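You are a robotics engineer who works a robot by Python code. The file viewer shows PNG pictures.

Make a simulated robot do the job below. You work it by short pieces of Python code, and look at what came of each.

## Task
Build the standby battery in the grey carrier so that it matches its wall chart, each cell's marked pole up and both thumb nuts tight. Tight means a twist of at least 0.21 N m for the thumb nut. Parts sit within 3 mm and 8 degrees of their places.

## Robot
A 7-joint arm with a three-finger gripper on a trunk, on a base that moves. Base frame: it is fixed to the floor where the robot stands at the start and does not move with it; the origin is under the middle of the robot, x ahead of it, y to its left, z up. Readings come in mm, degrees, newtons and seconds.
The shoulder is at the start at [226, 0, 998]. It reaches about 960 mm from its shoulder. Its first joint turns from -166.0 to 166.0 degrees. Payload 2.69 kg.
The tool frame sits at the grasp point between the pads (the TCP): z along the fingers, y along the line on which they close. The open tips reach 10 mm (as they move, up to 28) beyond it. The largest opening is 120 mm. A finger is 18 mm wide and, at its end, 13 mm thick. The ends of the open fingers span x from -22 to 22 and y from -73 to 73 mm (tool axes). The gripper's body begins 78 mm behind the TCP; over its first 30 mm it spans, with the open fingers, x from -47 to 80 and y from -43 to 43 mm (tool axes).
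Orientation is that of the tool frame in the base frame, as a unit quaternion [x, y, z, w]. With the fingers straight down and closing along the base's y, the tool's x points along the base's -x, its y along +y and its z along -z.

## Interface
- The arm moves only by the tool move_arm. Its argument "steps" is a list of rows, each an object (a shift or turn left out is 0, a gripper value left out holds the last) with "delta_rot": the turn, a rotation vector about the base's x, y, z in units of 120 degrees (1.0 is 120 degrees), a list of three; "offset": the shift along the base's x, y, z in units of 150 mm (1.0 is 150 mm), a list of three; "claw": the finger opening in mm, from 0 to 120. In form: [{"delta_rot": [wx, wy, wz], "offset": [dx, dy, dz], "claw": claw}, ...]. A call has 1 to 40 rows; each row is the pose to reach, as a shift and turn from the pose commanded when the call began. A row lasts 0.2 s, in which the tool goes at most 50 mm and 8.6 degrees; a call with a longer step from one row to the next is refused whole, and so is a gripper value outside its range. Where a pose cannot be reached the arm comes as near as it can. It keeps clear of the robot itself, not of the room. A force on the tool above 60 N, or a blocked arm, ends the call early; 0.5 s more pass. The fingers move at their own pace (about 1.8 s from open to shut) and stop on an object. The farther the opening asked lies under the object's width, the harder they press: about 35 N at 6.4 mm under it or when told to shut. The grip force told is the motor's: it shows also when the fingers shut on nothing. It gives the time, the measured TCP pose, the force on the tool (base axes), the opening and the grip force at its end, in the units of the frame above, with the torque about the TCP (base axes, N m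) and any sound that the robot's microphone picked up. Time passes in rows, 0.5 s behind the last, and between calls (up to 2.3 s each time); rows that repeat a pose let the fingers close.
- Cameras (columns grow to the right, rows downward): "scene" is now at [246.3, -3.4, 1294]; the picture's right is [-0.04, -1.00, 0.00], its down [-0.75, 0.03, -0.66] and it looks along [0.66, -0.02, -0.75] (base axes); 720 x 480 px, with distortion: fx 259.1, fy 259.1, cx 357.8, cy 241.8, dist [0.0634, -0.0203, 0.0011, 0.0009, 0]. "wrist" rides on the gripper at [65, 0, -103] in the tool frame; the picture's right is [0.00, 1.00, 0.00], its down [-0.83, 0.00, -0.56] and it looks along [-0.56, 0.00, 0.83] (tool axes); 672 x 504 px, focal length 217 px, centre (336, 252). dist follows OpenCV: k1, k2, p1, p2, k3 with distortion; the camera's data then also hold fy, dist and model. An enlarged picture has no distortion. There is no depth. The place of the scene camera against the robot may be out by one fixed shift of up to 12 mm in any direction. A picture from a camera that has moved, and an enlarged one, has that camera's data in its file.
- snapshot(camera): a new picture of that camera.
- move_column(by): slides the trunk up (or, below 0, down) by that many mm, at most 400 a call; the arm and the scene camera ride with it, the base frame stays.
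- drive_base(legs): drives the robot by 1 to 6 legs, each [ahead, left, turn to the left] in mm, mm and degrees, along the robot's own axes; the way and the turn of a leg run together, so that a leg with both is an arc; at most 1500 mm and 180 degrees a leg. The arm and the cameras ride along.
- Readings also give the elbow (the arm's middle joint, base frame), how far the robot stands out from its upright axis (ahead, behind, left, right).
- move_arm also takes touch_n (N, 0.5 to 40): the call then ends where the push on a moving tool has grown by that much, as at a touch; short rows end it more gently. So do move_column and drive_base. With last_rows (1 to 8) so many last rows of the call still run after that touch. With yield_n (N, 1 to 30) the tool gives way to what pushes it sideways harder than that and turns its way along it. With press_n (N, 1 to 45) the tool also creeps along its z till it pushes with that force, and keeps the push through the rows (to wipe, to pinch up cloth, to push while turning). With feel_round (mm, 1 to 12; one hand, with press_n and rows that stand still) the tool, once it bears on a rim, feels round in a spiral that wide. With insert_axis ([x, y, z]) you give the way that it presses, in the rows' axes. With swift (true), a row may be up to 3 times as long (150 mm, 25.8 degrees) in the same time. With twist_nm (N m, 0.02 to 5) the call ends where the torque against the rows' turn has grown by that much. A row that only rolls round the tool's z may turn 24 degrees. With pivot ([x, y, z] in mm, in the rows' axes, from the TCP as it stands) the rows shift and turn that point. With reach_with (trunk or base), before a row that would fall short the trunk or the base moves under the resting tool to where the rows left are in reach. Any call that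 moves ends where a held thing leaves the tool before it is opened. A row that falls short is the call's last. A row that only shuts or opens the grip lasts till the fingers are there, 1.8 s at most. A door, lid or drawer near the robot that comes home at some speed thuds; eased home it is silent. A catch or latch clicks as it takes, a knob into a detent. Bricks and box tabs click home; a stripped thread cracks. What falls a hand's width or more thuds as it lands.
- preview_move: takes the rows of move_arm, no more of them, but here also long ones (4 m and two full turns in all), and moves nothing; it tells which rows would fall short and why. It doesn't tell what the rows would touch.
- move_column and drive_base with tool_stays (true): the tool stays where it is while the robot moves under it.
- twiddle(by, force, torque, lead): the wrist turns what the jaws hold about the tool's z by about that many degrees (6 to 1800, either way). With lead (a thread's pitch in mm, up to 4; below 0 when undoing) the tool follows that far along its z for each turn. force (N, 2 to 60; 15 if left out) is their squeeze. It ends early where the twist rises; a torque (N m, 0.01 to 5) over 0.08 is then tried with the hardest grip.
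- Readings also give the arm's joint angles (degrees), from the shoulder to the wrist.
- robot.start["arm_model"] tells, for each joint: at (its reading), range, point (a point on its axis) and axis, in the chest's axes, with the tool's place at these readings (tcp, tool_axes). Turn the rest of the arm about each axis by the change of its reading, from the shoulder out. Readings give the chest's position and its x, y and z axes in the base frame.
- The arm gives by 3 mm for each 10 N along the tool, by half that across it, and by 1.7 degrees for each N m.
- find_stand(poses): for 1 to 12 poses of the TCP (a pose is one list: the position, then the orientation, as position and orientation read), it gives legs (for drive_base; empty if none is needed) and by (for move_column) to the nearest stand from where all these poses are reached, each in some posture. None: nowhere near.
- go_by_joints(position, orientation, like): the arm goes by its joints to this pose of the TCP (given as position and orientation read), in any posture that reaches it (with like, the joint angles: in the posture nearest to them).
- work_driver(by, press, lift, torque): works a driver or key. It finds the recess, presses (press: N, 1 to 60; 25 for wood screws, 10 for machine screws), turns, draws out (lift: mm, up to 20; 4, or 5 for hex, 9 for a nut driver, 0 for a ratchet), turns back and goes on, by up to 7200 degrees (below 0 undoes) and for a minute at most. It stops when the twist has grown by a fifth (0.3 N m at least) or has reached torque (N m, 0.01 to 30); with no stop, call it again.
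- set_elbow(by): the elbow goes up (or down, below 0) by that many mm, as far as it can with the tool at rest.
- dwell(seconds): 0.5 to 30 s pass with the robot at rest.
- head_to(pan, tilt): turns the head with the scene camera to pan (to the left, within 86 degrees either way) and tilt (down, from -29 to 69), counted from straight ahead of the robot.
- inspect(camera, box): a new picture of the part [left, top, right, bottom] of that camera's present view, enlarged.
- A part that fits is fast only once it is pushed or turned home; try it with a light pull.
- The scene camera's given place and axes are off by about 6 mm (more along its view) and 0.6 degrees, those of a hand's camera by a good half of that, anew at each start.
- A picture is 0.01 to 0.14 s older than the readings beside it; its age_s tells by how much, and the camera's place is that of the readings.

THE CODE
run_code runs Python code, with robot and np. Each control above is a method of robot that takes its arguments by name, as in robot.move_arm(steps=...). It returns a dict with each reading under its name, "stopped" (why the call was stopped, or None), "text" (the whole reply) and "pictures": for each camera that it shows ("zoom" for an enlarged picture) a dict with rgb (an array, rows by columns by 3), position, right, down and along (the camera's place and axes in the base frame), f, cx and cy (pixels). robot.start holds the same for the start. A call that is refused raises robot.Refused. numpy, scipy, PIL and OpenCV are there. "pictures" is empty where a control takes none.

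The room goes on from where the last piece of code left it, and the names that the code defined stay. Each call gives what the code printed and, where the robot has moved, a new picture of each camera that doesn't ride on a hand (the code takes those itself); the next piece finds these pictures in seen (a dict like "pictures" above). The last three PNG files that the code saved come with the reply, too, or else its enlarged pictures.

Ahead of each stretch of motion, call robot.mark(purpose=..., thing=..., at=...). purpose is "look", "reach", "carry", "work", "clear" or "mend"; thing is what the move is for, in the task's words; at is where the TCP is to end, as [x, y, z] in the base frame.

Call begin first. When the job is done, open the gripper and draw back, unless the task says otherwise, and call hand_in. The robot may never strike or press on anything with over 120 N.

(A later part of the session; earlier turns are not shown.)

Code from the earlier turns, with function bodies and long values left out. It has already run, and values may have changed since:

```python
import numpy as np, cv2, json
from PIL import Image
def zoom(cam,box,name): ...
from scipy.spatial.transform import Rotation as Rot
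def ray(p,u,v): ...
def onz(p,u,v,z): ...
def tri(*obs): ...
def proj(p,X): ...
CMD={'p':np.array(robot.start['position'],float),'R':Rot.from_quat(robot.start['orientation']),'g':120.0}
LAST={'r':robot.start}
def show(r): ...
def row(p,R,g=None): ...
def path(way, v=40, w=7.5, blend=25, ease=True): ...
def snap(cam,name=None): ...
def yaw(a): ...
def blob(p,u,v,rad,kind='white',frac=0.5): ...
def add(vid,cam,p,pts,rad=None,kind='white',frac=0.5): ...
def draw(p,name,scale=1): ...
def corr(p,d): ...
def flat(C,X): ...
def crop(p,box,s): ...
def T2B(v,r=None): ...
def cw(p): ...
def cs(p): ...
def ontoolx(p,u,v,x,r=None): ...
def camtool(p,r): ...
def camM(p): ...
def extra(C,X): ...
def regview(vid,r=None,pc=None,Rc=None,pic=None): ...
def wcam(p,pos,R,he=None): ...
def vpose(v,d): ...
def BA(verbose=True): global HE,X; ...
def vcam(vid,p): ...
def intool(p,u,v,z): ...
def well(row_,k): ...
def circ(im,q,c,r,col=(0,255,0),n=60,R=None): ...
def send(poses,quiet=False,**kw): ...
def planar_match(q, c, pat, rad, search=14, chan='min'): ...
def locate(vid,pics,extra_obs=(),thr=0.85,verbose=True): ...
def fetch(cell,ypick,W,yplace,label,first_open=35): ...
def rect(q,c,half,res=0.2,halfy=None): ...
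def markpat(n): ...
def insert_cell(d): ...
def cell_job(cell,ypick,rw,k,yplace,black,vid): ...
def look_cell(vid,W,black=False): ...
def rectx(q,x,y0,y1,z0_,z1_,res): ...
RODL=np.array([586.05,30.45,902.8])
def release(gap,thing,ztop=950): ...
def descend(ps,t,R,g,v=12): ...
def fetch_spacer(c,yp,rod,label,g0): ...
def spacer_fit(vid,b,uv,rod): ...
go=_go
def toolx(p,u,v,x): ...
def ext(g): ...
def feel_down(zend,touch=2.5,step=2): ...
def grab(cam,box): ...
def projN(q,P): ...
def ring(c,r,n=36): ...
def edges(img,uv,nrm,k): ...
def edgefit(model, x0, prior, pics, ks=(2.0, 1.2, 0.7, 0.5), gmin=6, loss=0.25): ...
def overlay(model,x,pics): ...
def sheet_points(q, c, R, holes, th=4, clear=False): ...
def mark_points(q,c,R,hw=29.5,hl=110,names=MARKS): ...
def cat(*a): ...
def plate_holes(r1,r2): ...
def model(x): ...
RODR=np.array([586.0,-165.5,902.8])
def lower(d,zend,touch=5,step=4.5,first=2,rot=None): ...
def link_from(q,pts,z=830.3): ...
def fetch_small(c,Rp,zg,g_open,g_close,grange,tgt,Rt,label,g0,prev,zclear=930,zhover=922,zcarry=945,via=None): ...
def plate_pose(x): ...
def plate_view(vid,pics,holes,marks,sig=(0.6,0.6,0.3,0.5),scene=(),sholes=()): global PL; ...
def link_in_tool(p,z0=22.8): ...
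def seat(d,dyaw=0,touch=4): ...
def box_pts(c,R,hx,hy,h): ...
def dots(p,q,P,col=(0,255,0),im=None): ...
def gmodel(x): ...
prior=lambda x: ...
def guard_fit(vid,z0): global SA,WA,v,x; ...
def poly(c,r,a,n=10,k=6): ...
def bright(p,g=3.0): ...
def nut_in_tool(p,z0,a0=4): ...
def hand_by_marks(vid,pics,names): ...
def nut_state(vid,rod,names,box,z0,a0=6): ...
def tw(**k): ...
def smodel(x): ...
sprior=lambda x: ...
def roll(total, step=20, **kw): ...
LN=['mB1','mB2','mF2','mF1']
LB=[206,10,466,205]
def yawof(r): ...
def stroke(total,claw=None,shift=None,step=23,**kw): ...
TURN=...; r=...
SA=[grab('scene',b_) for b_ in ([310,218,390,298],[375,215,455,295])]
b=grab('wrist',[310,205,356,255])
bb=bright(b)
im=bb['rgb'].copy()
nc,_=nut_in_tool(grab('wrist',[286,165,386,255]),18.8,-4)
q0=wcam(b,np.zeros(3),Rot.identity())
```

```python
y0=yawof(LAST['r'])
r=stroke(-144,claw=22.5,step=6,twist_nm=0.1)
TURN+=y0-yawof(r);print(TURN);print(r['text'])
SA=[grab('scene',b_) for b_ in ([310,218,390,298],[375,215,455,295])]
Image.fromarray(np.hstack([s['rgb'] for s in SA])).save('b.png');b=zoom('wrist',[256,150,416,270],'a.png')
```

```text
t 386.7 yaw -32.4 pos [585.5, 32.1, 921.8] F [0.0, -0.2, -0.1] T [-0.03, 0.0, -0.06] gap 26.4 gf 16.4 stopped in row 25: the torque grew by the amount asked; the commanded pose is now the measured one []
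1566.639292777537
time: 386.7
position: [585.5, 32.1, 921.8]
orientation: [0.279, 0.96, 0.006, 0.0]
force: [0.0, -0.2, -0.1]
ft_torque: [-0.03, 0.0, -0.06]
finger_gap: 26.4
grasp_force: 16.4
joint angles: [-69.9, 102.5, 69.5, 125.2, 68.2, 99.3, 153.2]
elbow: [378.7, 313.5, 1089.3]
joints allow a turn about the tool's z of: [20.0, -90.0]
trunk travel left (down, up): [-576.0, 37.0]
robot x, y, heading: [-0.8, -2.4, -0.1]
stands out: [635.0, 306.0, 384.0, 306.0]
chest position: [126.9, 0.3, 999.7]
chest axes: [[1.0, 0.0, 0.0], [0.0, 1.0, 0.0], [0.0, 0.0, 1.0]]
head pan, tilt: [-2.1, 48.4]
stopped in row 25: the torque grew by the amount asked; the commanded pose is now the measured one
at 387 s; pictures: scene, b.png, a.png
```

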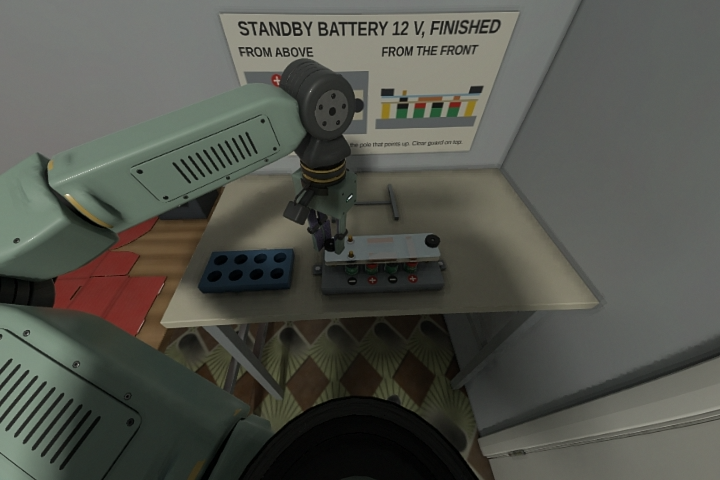

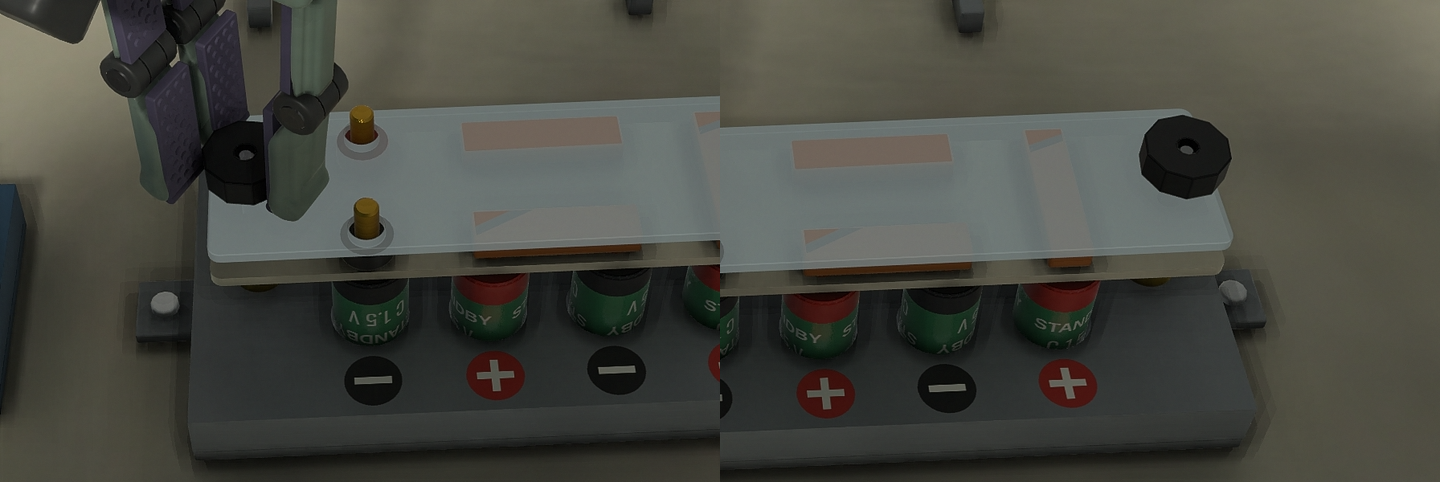

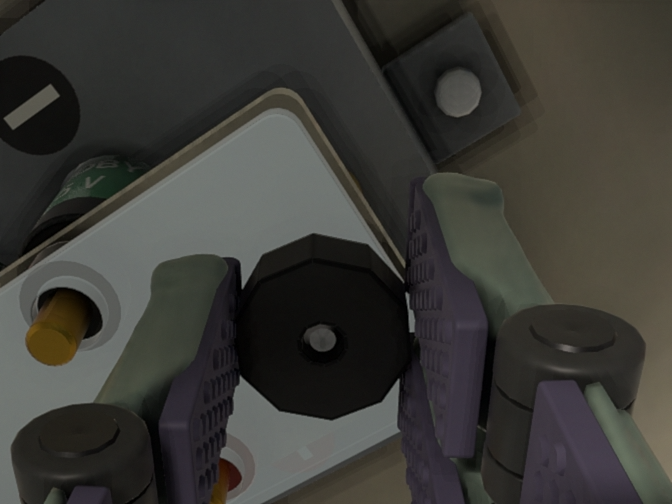

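```python
CMD['p']=np.array(r['position'],float)
r=stroke(108,claw=35)
r=robot.move_arm(steps=[{'claw':18.0},{'claw':18.0}]);LAST['r']=r;CMD['g']=18;show(r)
y0=yawof(r)
r=stroke(-100,step=2.5,twist_nm=0.29)
print('turned',y0-yawof(r));print(r['text'])
SA=[grab('scene',b_) for b_ in ([310,218,390,298],[375,215,455,295])]
Image.fromarray(np.hstack([s['rgb'] for s in SA])).save('b.png');b=zoom('wrist',[256,150,416,270],'a.png')
```

```text
t 389.0 yaw 75.6 pos [587.0, 32.0, 923.0] F [0.1, 0.5, 0.8] T [-0.02, 0.01, 0.03] gap 34.5 gf 0.0 None []
t 390.2 stop None pos [587.2, 31.6, 922.8] q [-0.613, 0.79, 0.0, -0.004] F [3.5, -0.5, 0.6] T [0.04, 0.01, 0.0] gap 26.4 gf 34.4
  joints [-72.6, 109.7, 73.2, 124.7, 63.9, 91.9, 49.0] elbow [359.3, 312.3, 1130.3] chest [126.3, 0.9, 1000.2]
  >> mean force: [1.87, -0.58, -0.13]
  >> joints allow a turn about the tool's z of: [130.0, -40.0]
t 397.8 yaw -4.0 pos [586.9, 31.4, 922.8] F [-0.2, -0.7, 0.0] T [0.19, -0.06, -0.1] gap 25.7 gf 32.8 stopped in row 33: the torque grew by the amount asked; the commanded pose is now the measured one []
turned 79.63192551951059
time: 397.8
position: [586.9, 31.4, 922.8]
orientation: [0.035, 0.999, 0.003, -0.004]
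force: [-0.2, -0.7, 0.0]
ft_torque: [0.19, -0.06, -0.1]
finger_gap: 25.7
grasp_force: 32.8
joint angles: [-70.5, 104.1, 70.3, 124.9, 66.8, 97.9, 125.7]
elbow: [368.2, 315.7, 1099.0]
joints allow a turn about the tool's z of: [50.0, -70.0]
trunk travel left (down, up): [-576.0, 38.0]
robot x, y, heading: [-0.8, -2.4, -0.1]
stands out: [637.0, 306.0, 384.0, 306.0]
chest position: [126.9, 0.2, 1000.2]
chest axes: [[1.0, 0.0, 0.0], [0.0, 1.0, 0.0], [0.0, 0.0, 1.0]]
head pan, tilt: [-2.1, 48.4]
stopped in row 33: the torque grew by the amount asked; the commanded pose is now the measured one
at 398 s; pictures: scene, b.png, a.png
```

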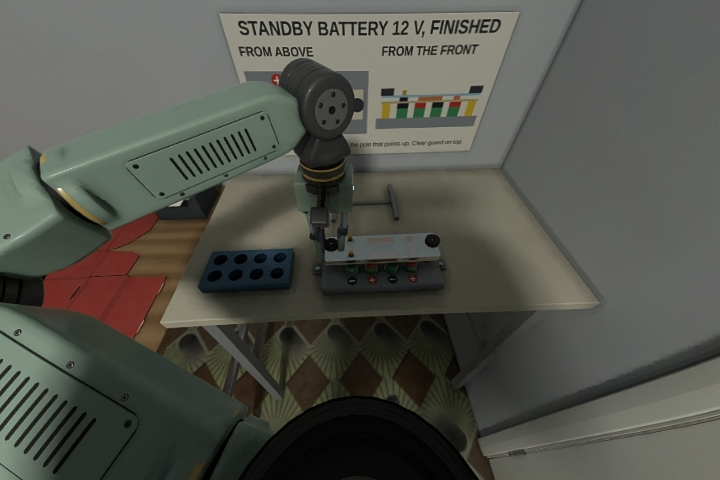

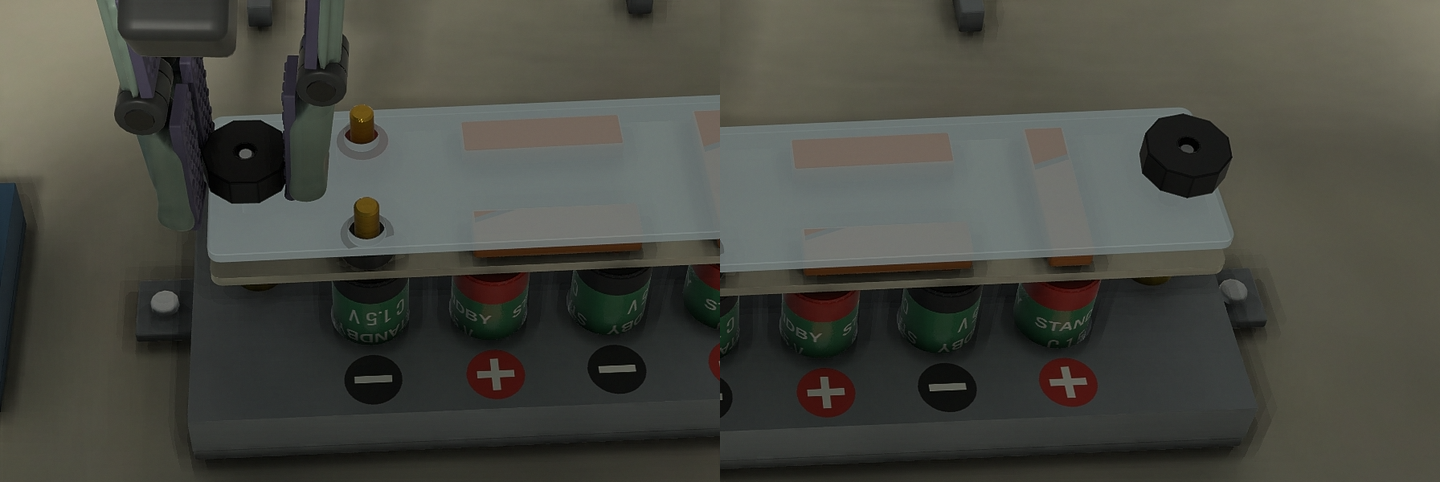

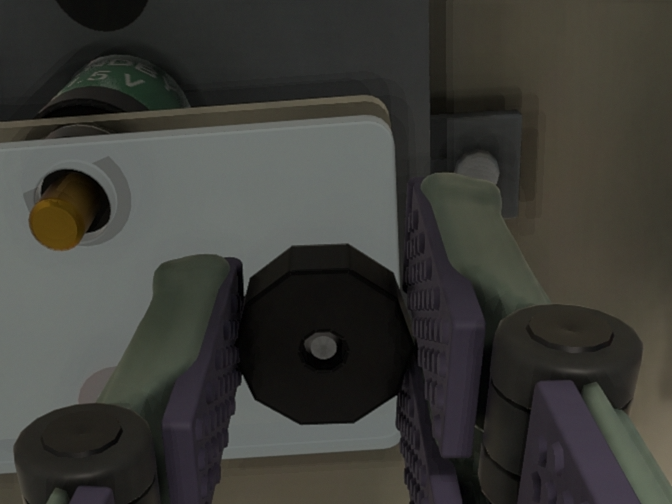

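```python
def scene_nut(p,rod):
    p=bright(p);best=None
    for a0 in (0,12,24):
        def model(x):
            q=cs(p);q['position']=q['position']+[0,0,x[2]*0]
            c=np.array([rod[0]+x[0],rod[1]+x[1],905.5+x[2]]);P,T=poly(c,13.95,a0+x[3],k=8);P2,T2=poly(c-[0,0,10],13.95,a0+x[3],k=8)
            dv=c[:2]-q['position'][:2];dv/=np.linalg.norm(dv)
            return [(q,np.vstack([P,P2]),np.vstack([T,T2]),np.r_[(P-c)[:,:2]@dv>2,(P2-c)[:,:2]@dv<-3])]
        x=edgefit(model,np.zeros(4),lambda x:x/np.array([.3,.4,2,30]),[p],ks=(2,1.5,1,0.5,0.5))
        print(a0,x.round(2),(a0+x[3])%36)
    return (a0+x[3])%36,overlay(model,x,[p])[0]
av,im=scene_nut(SA[1],RODR);Image.fromarray(im).save('c.png')
cands=(av+18-90)%36+36*np.arange(0,5);ry=cands[np.argmin(abs(cands-75))];print(ry)
```

```text
edges used [72] median res mm 0.057004285699299974
0 [ 0.07 -0.02  0.24 -6.89] 29.113704107350088
edges used [72] median res mm 0.0249624020791716
12 [1.000e-02 1.000e-02 3.100e-01 1.608e+01] 28.08471601707875
edges used [72] median res mm 0.056519872109867975
24 [ 0.07 -0.02  0.24  5.06] 29.055662467767434
65.05566246776743
at 398 s; pictures: c.png
```

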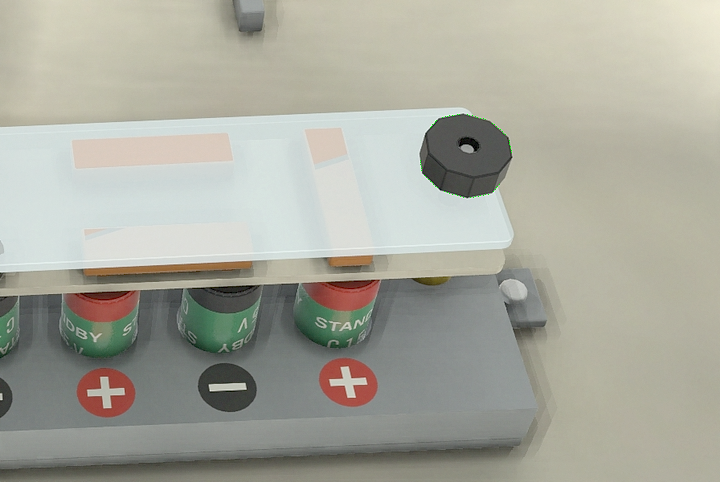

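```python
CMD['p']=np.array(LAST['r']['position'],float)+[-0.7,-0.7,0];CMD['R']=Rot.from_quat(LAST['r']['orientation'])
def goto_nut(rod,yw,label,prev):
    release(36,prev,945);p=CMD['p'].copy();R=CMD['R']
    t=np.r_[rod[:2],923.0]
    robot.mark(purpose='reach',thing=label,at=[rod[0],rod[1],924])
    ps=path([(np.r_[p[:2],955],R,36),(np.r_[t[:2],955],yaw(yw),40),(np.r_[t[:2],940],yaw(yw),40)],v=30,blend=14)
    ps=descend(ps,t,yaw(yw),40,v=9)
    return send(ps+[(t,yaw(yw),40),(t,yaw(yw),18)])
r=goto_nut(RODR,65,'right thumb nut','left thumb nut')
if not r['stopped'] and 24<r['finger_gap']<29:
    robot.mark(purpose='work',thing='right thumb nut: tighten',at=[586,-165.5,924])
    y0=yawof(r)
    r=stroke(-100,step=2.5,twist_nm=0.29)
    print('turned',y0-yawof(r));print(r['text'])
SA=[grab('scene',b_) for b_ in ([310,218,390,298],[375,215,455,295])]
Image.fromarray(np.hstack([s['rgb'] for s in SA])).save('b.png');b=zoom('wrist',[256,150,416,270],'a.png')
```

```text
t 402.7 stop None pos [587.1, -166.4, 921.2] q [-0.537, 0.844, -0.001, 0.0] F [3.0, -0.6, -0.2] T [0.02, 0.04, 0.0] gap 26.9 gf 34.3
  joints [-39.0, 108.8, 75.4, 118.9, 66.6, 92.9, 32.1] elbow [508.9, 188.8, 1124.5] chest [126.7, 0.6, 998.9]
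  >> mean force: [1.7, -0.98, -0.29]
  >> joints allow a turn about the tool's z of: [140.0, -210.0]
t 411.8 yaw -35.0 pos [585.2, -164.7, 920.5] F [-1.0, 0.2, -2.2] T [-0.02, -0.05, 0.07] gap 26.5 gf 33.6 None []
turned 99.95584439186553
time: 411.8
position: [585.2, -164.7, 920.5]
orientation: [0.301, 0.954, -0.001, 0.001]
force: [-1.0, 0.2, -2.2]
ft_torque: [-0.02, -0.05, 0.07]
finger_gap: 26.5
grasp_force: 33.6
joint angles: [-37.2, 101.8, 71.6, 119.3, 70.6, 99.6, 129.4]
elbow: [522.1, 186.2, 1085.2]
joints allow a turn about the tool's z of: [40.0, -310.0]
trunk travel left (down, up): [-576.0, 38.0]
robot x, y, heading: [-0.8, -2.4, -0.1]
stands out: [633.0, 306.0, 306.0, 306.0]
chest position: [126.8, 0.5, 998.6]
chest axes: [[1.0, 0.0, -0.0003], [0.0, 1.0, 0.0001], [0.0003, -0.0001, 1.0]]
head pan, tilt: [-2.1, 48.4]
at 412 s; pictures: scene, b.png, a.png
```

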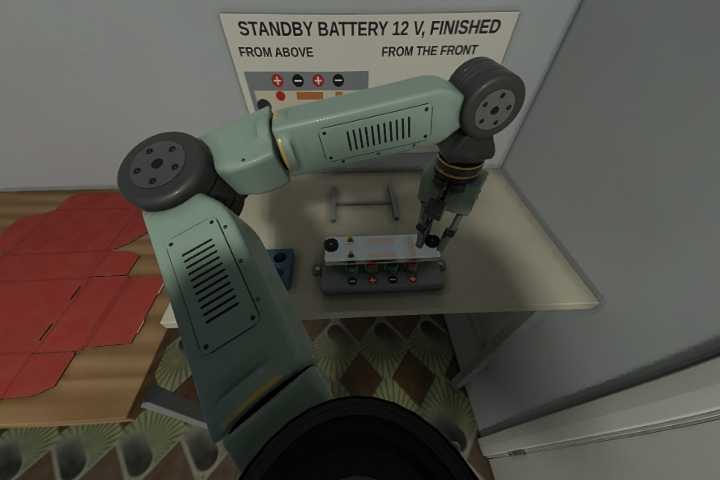

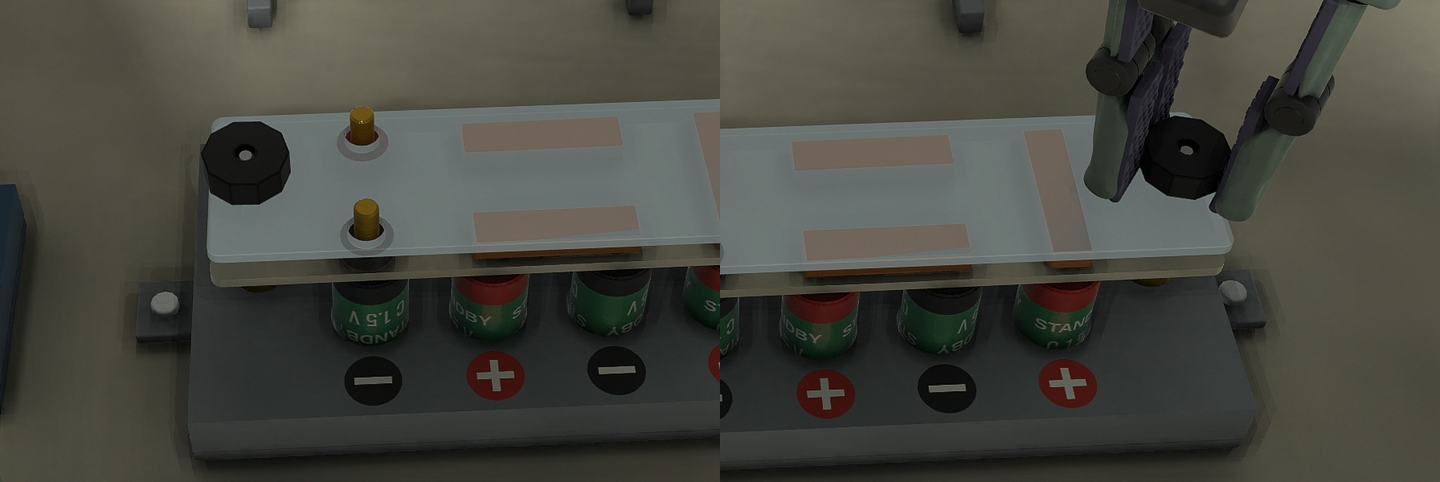

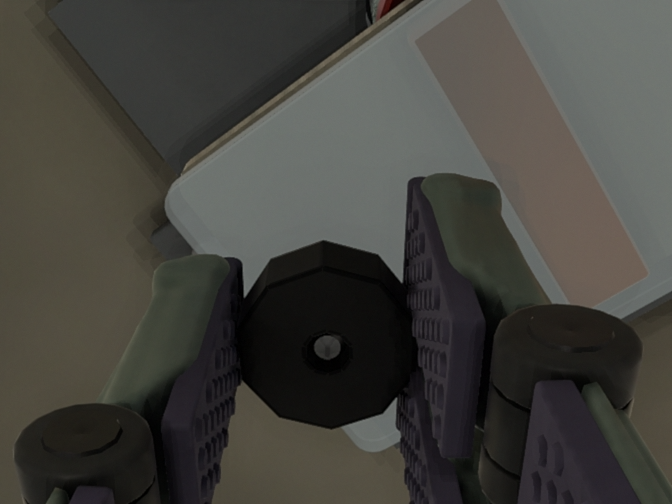

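```python
r=stroke(108,claw=36,shift=[0.3,0,1.0])
r=robot.move_arm(steps=[{'claw':18.0},{'claw':18.0}]);LAST['r']=r;CMD['g']=18;show(r)
y0=yawof(r)
r=stroke(-117,step=3,twist_nm=0.29)
print('turned',y0-yawof(r));print(r['text'])
SA=[grab('scene',b_) for b_ in ([310,218,390,298],[375,215,455,295])]
Image.fromarray(np.hstack([s['rgb'] for s in SA])).save('b.png');b=zoom('wrist',[256,150,416,270],'a.png')
```

```text
t 414.7 yaw 73.0 pos [585.6, -164.5, 923.8] F [-0.2, 0.0, 0.3] T [-0.02, -0.03, 0.01] gap 35.8 gf 0.1 None []
t 415.9 stop None pos [586.7, -165.1, 923.9] q [-0.594, 0.804, -0.001, 0.0] F [3.5, -0.8, 0.1] T [-0.03, -0.08, -0.04] gap 26.8 gf 34.3
  joints [-39.4, 109.4, 75.3, 118.8, 66.1, 92.8, 24.5] elbow [505.2, 187.1, 1127.6] chest [126.3, -0.2, 997.8]
  >> mean force: [2.27, -0.58, 0.19]
  >> joints allow a turn about the tool's z of: [150.0, -200.0]
t 423.7 yaw -26.7 pos [586.7, -165.6, 923.6] F [-0.2, -1.6, 0.5] T [-0.12, -0.03, -0.12] gap 26.3 gf 31.9 stopped in row 35: the torque grew by the amount asked; the commanded pose is now the measured one []
turned 99.62463788483737
time: 423.7
position: [586.7, -165.6, 923.6]
orientation: [0.231, 0.973, -0.002, 0.002]
force: [-0.2, -1.6, 0.5]
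ft_torque: [-0.12, -0.03, -0.12]
finger_gap: 26.3
grasp_force: 31.9
joint angles: [-37.2, 102.6, 71.6, 118.8, 70.1, 99.3, 121.4]
elbow: [523.1, 184.0, 1088.2]
joints allow a turn about the tool's z of: [50.0, -300.0]
trunk travel left (down, up): [-575.0, 38.0]
robot x, y, heading: [-0.8, -2.4, -0.1]
stands out: [635.0, 306.0, 306.0, 306.0]
chest position: [126.1, -0.2, 997.6]
chest axes: [[1.0, 0.0, -0.0001], [0.0, 1.0, 0.0001], [0.0001, -0.0001, 1.0]]
head pan, tilt: [-2.1, 48.4]
stopped in row 35: the torque grew by the amount asked; the commanded pose is now the measured one
at 424 s; pictures: scene, b.png, a.png
```

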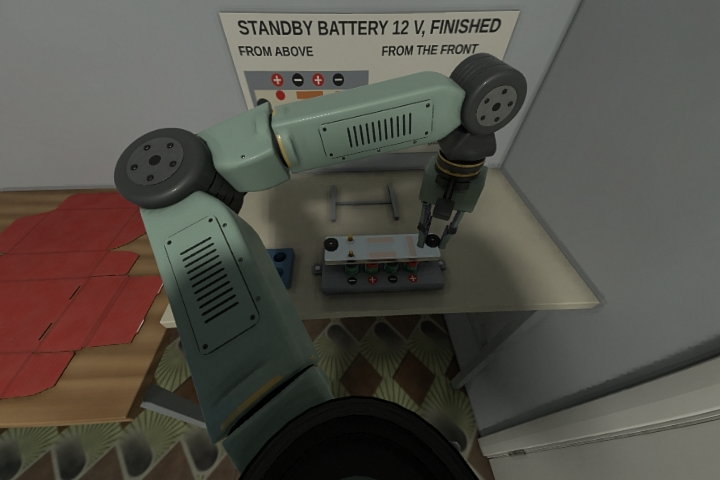

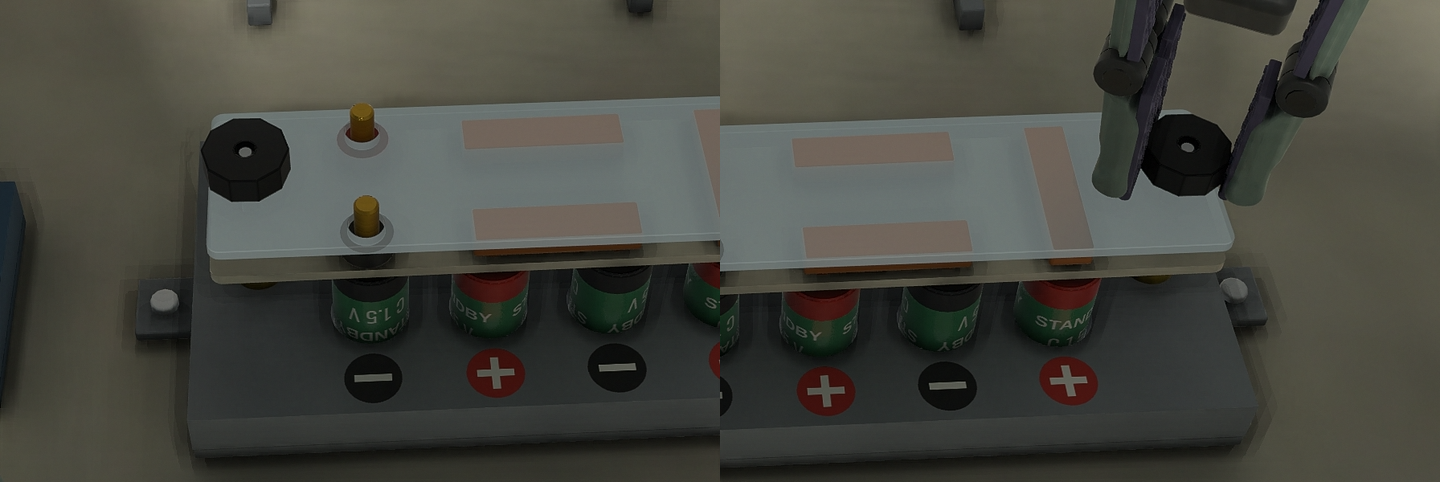

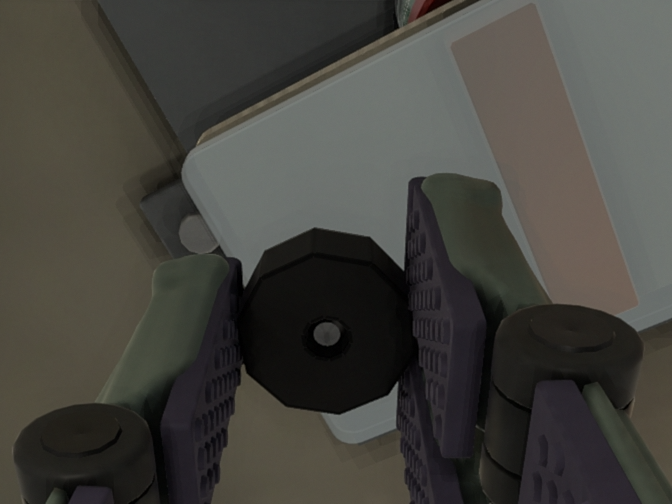

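```python
CMD['p']=np.array(LAST['r']['position'],float)
def read_twist(deg):
    r=stroke(-deg,step=2)
    T=[r['ft_torque'][2]]
    if not r['stopped']:
        r2=robot.dwell(seconds=0.5);T.append(r2['ft_torque'][2])
    print('twist readings',T);return r
r=read_twist(10)
```

```text
t 425.2 yaw -35.7 pos [586.6, -165.6, 923.5] F [-0.4, 0.5, 2.3] T [0.02, -0.02, 0.31] gap 26.3 gf 32.7 None []
twist readings [0.31, 0.25]
at 426 s; pictures: scene
```

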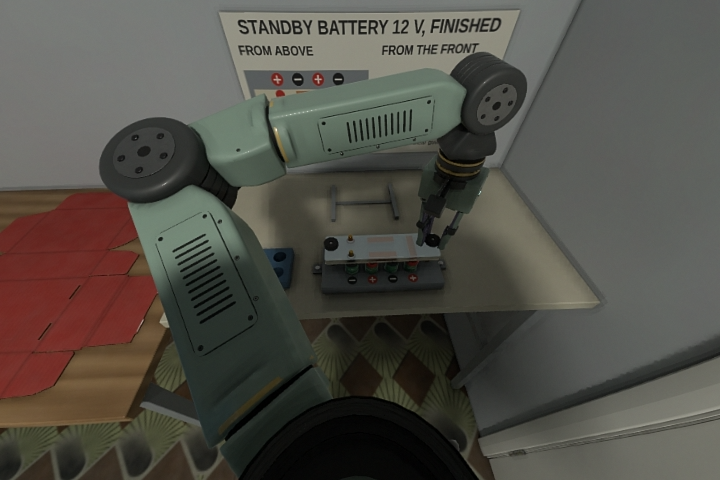

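```python
CMD['p']=np.array(LAST['r']['position'],float)+[-0.7,-0.3,-0.3]
r=goto_nut(RODL,-4,'left thumb nut','right thumb nut')
if not r['stopped'] and 24<r['finger_gap']<29:
    robot.mark(purpose='work',thing='left thumb nut: check that it is tight',at=[586,30.5,924])
    r=read_twist(10)
b=zoom('wrist',[256,150,416,270],'a.png')
```

```text
t 430.2 stop None pos [585.2, 31.3, 922.7] q [0.03, 1.0, -0.003, 0.003] F [0.4, -0.9, 0.4] T [0.26, 0.09, -0.07] gap 26.7 gf 33.7
  joints [-71.0, 103.5, 69.8, 125.3, 67.3, 97.5, 125.3] elbow [370.5, 318.9, 1094.5] chest [125.6, -0.6, 997.3]
  >> mean force: [0.0, -0.41, -0.11]
  >> joints allow a turn about the tool's z of: [50.0, -70.0]
t 431.5 yaw -13.1 pos [587.6, 31.6, 922.6] F [0.6, -1.5, -0.3] T [0.03, -0.03, 0.29] gap 26.0 gf 33.6 None []
twist readings [0.29, 0.26]
at 432 s; pictures: scene, a.png
```

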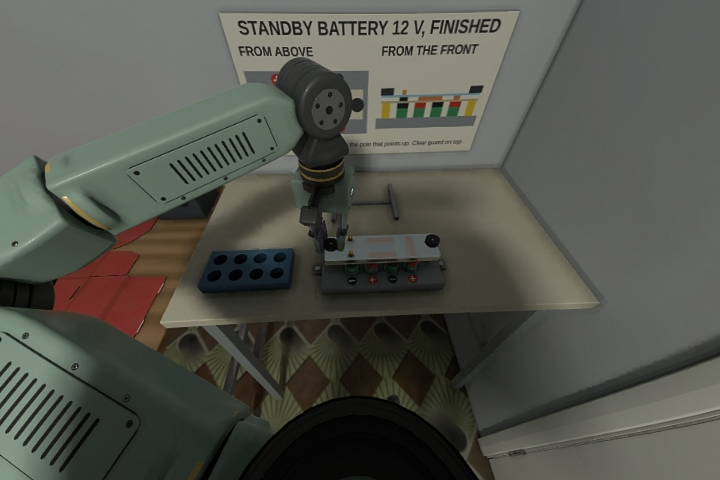

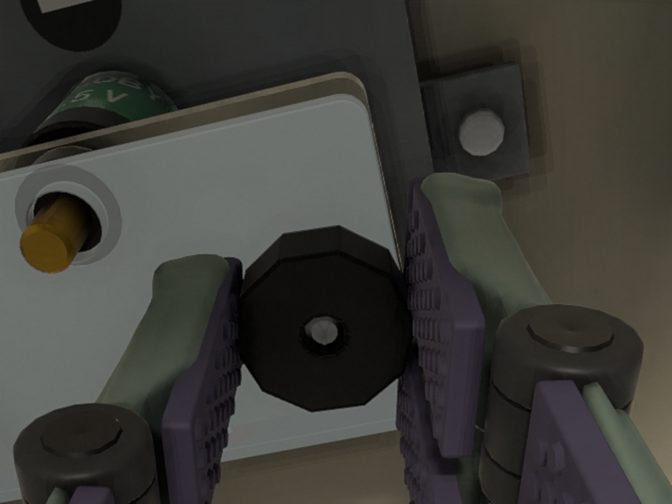

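```python
p=CMD['p'].copy();R=CMD['R']
robot.mark(purpose='clear',thing='finished battery',at=[560,190,1020])
send([(p,R,37)],quiet=True)
r=go((np.r_[p[:2],975],R,37),([560,190,1020],yaw(10),100),v=32,blend=20)
f1=zoom('scene',[305,215,455,305],'a.png');f2=zoom('wrist',[0,100,260,295],'b.png');f3=zoom('scene',[180,150,560,320],'c.png')
SA=[grab('scene',b_) for b_ in ([310,218,390,298],[375,215,455,295])]
xs=edgefit(smodel,np.zeros(9),sprior,SA,ks=(3,2,1.5,1,0.5));print('guard',xs.round(2))
scene_nut(SA[0],RODL);scene_nut(SA[1],RODR)
```

```text
t 434.7 stop None pos [560.3, 190.2, 1019.2] q [-0.091, 0.996, -0.001, 0.003] F [-0.5, -0.3, 0.0] T [0.01, -0.01, 0.0] gap 100.1 gf 0.1
  joints [-90.6, 108.5, 61.1, 111.8, 60.9, 107.6, 139.0] elbow [252.3, 336.6, 1127.6] chest [125.0, -0.3, 995.4]
  >> joints allow a turn about the tool's z of: [30.0, -20.0]
edges used [219, 205] median res mm 0.023417841198556905
guard [ 0.    0.67 -0.69  0.08  0.72  0.   -0.03  0.01  0.18]
edges used [71] median res mm 0.06313176838962012
0 [ 0.05  0.14 -0.29 14.35] 14.351244932714238
edges used [71] median res mm 0.06256035995339927
12 [ 0.05  0.15 -0.3   2.33] 14.330839243157762
edges used [71] median res mm 0.0626877824259936
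24 [ 0.05  0.15 -0.3  -9.64] 14.356246996147807
edges used [68] median res mm 0.05857968305809824
0 [ 0.08  0.08 -0.32  8.64] 8.635061982704709
edges used [68] median res mm 0.05562082006018393
12 [ 0.08  0.08 -0.31 -3.32] 8.680848935396522
edges used [70] median res mm 0.05443915365300497
24 [  0.08   0.08  -0.32 -15.3 ] 8.695285519343166
at 435 s; pictures: scene, a.png, b.png, c.png
```

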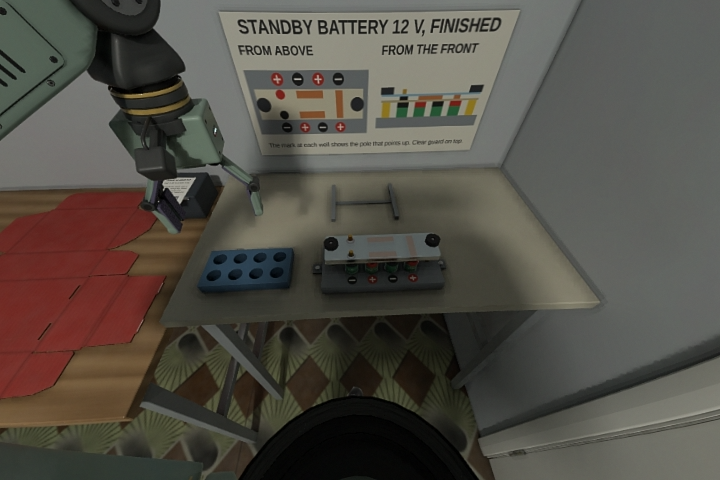

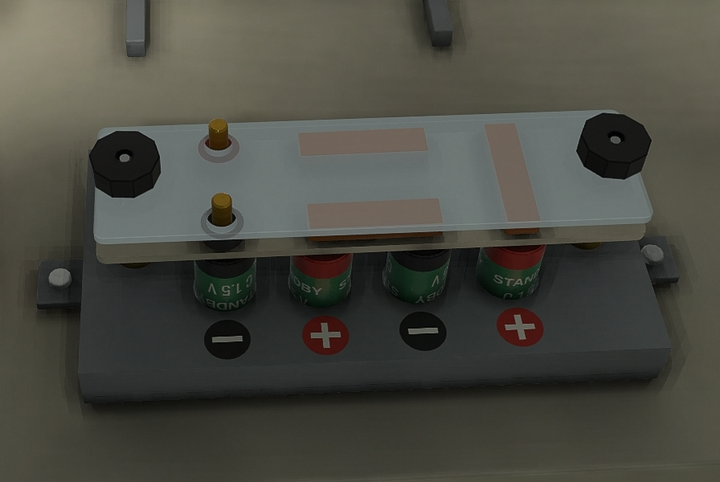

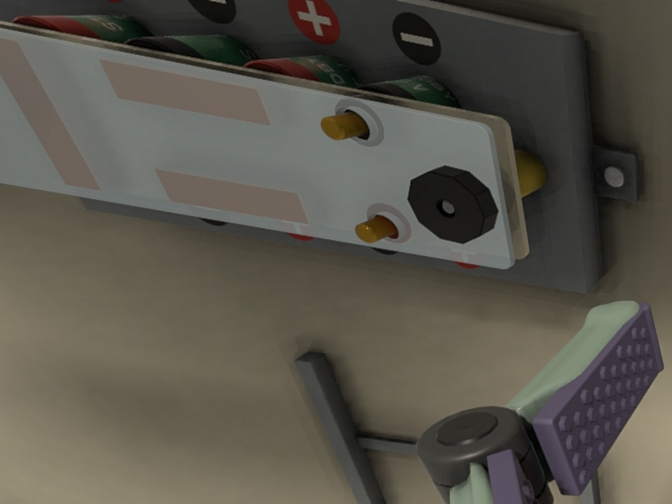

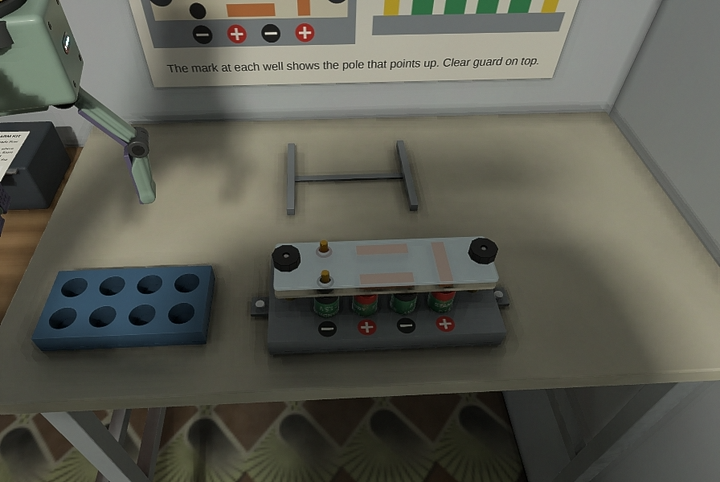

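Request:
hand_in()

```text
Handed in.
```

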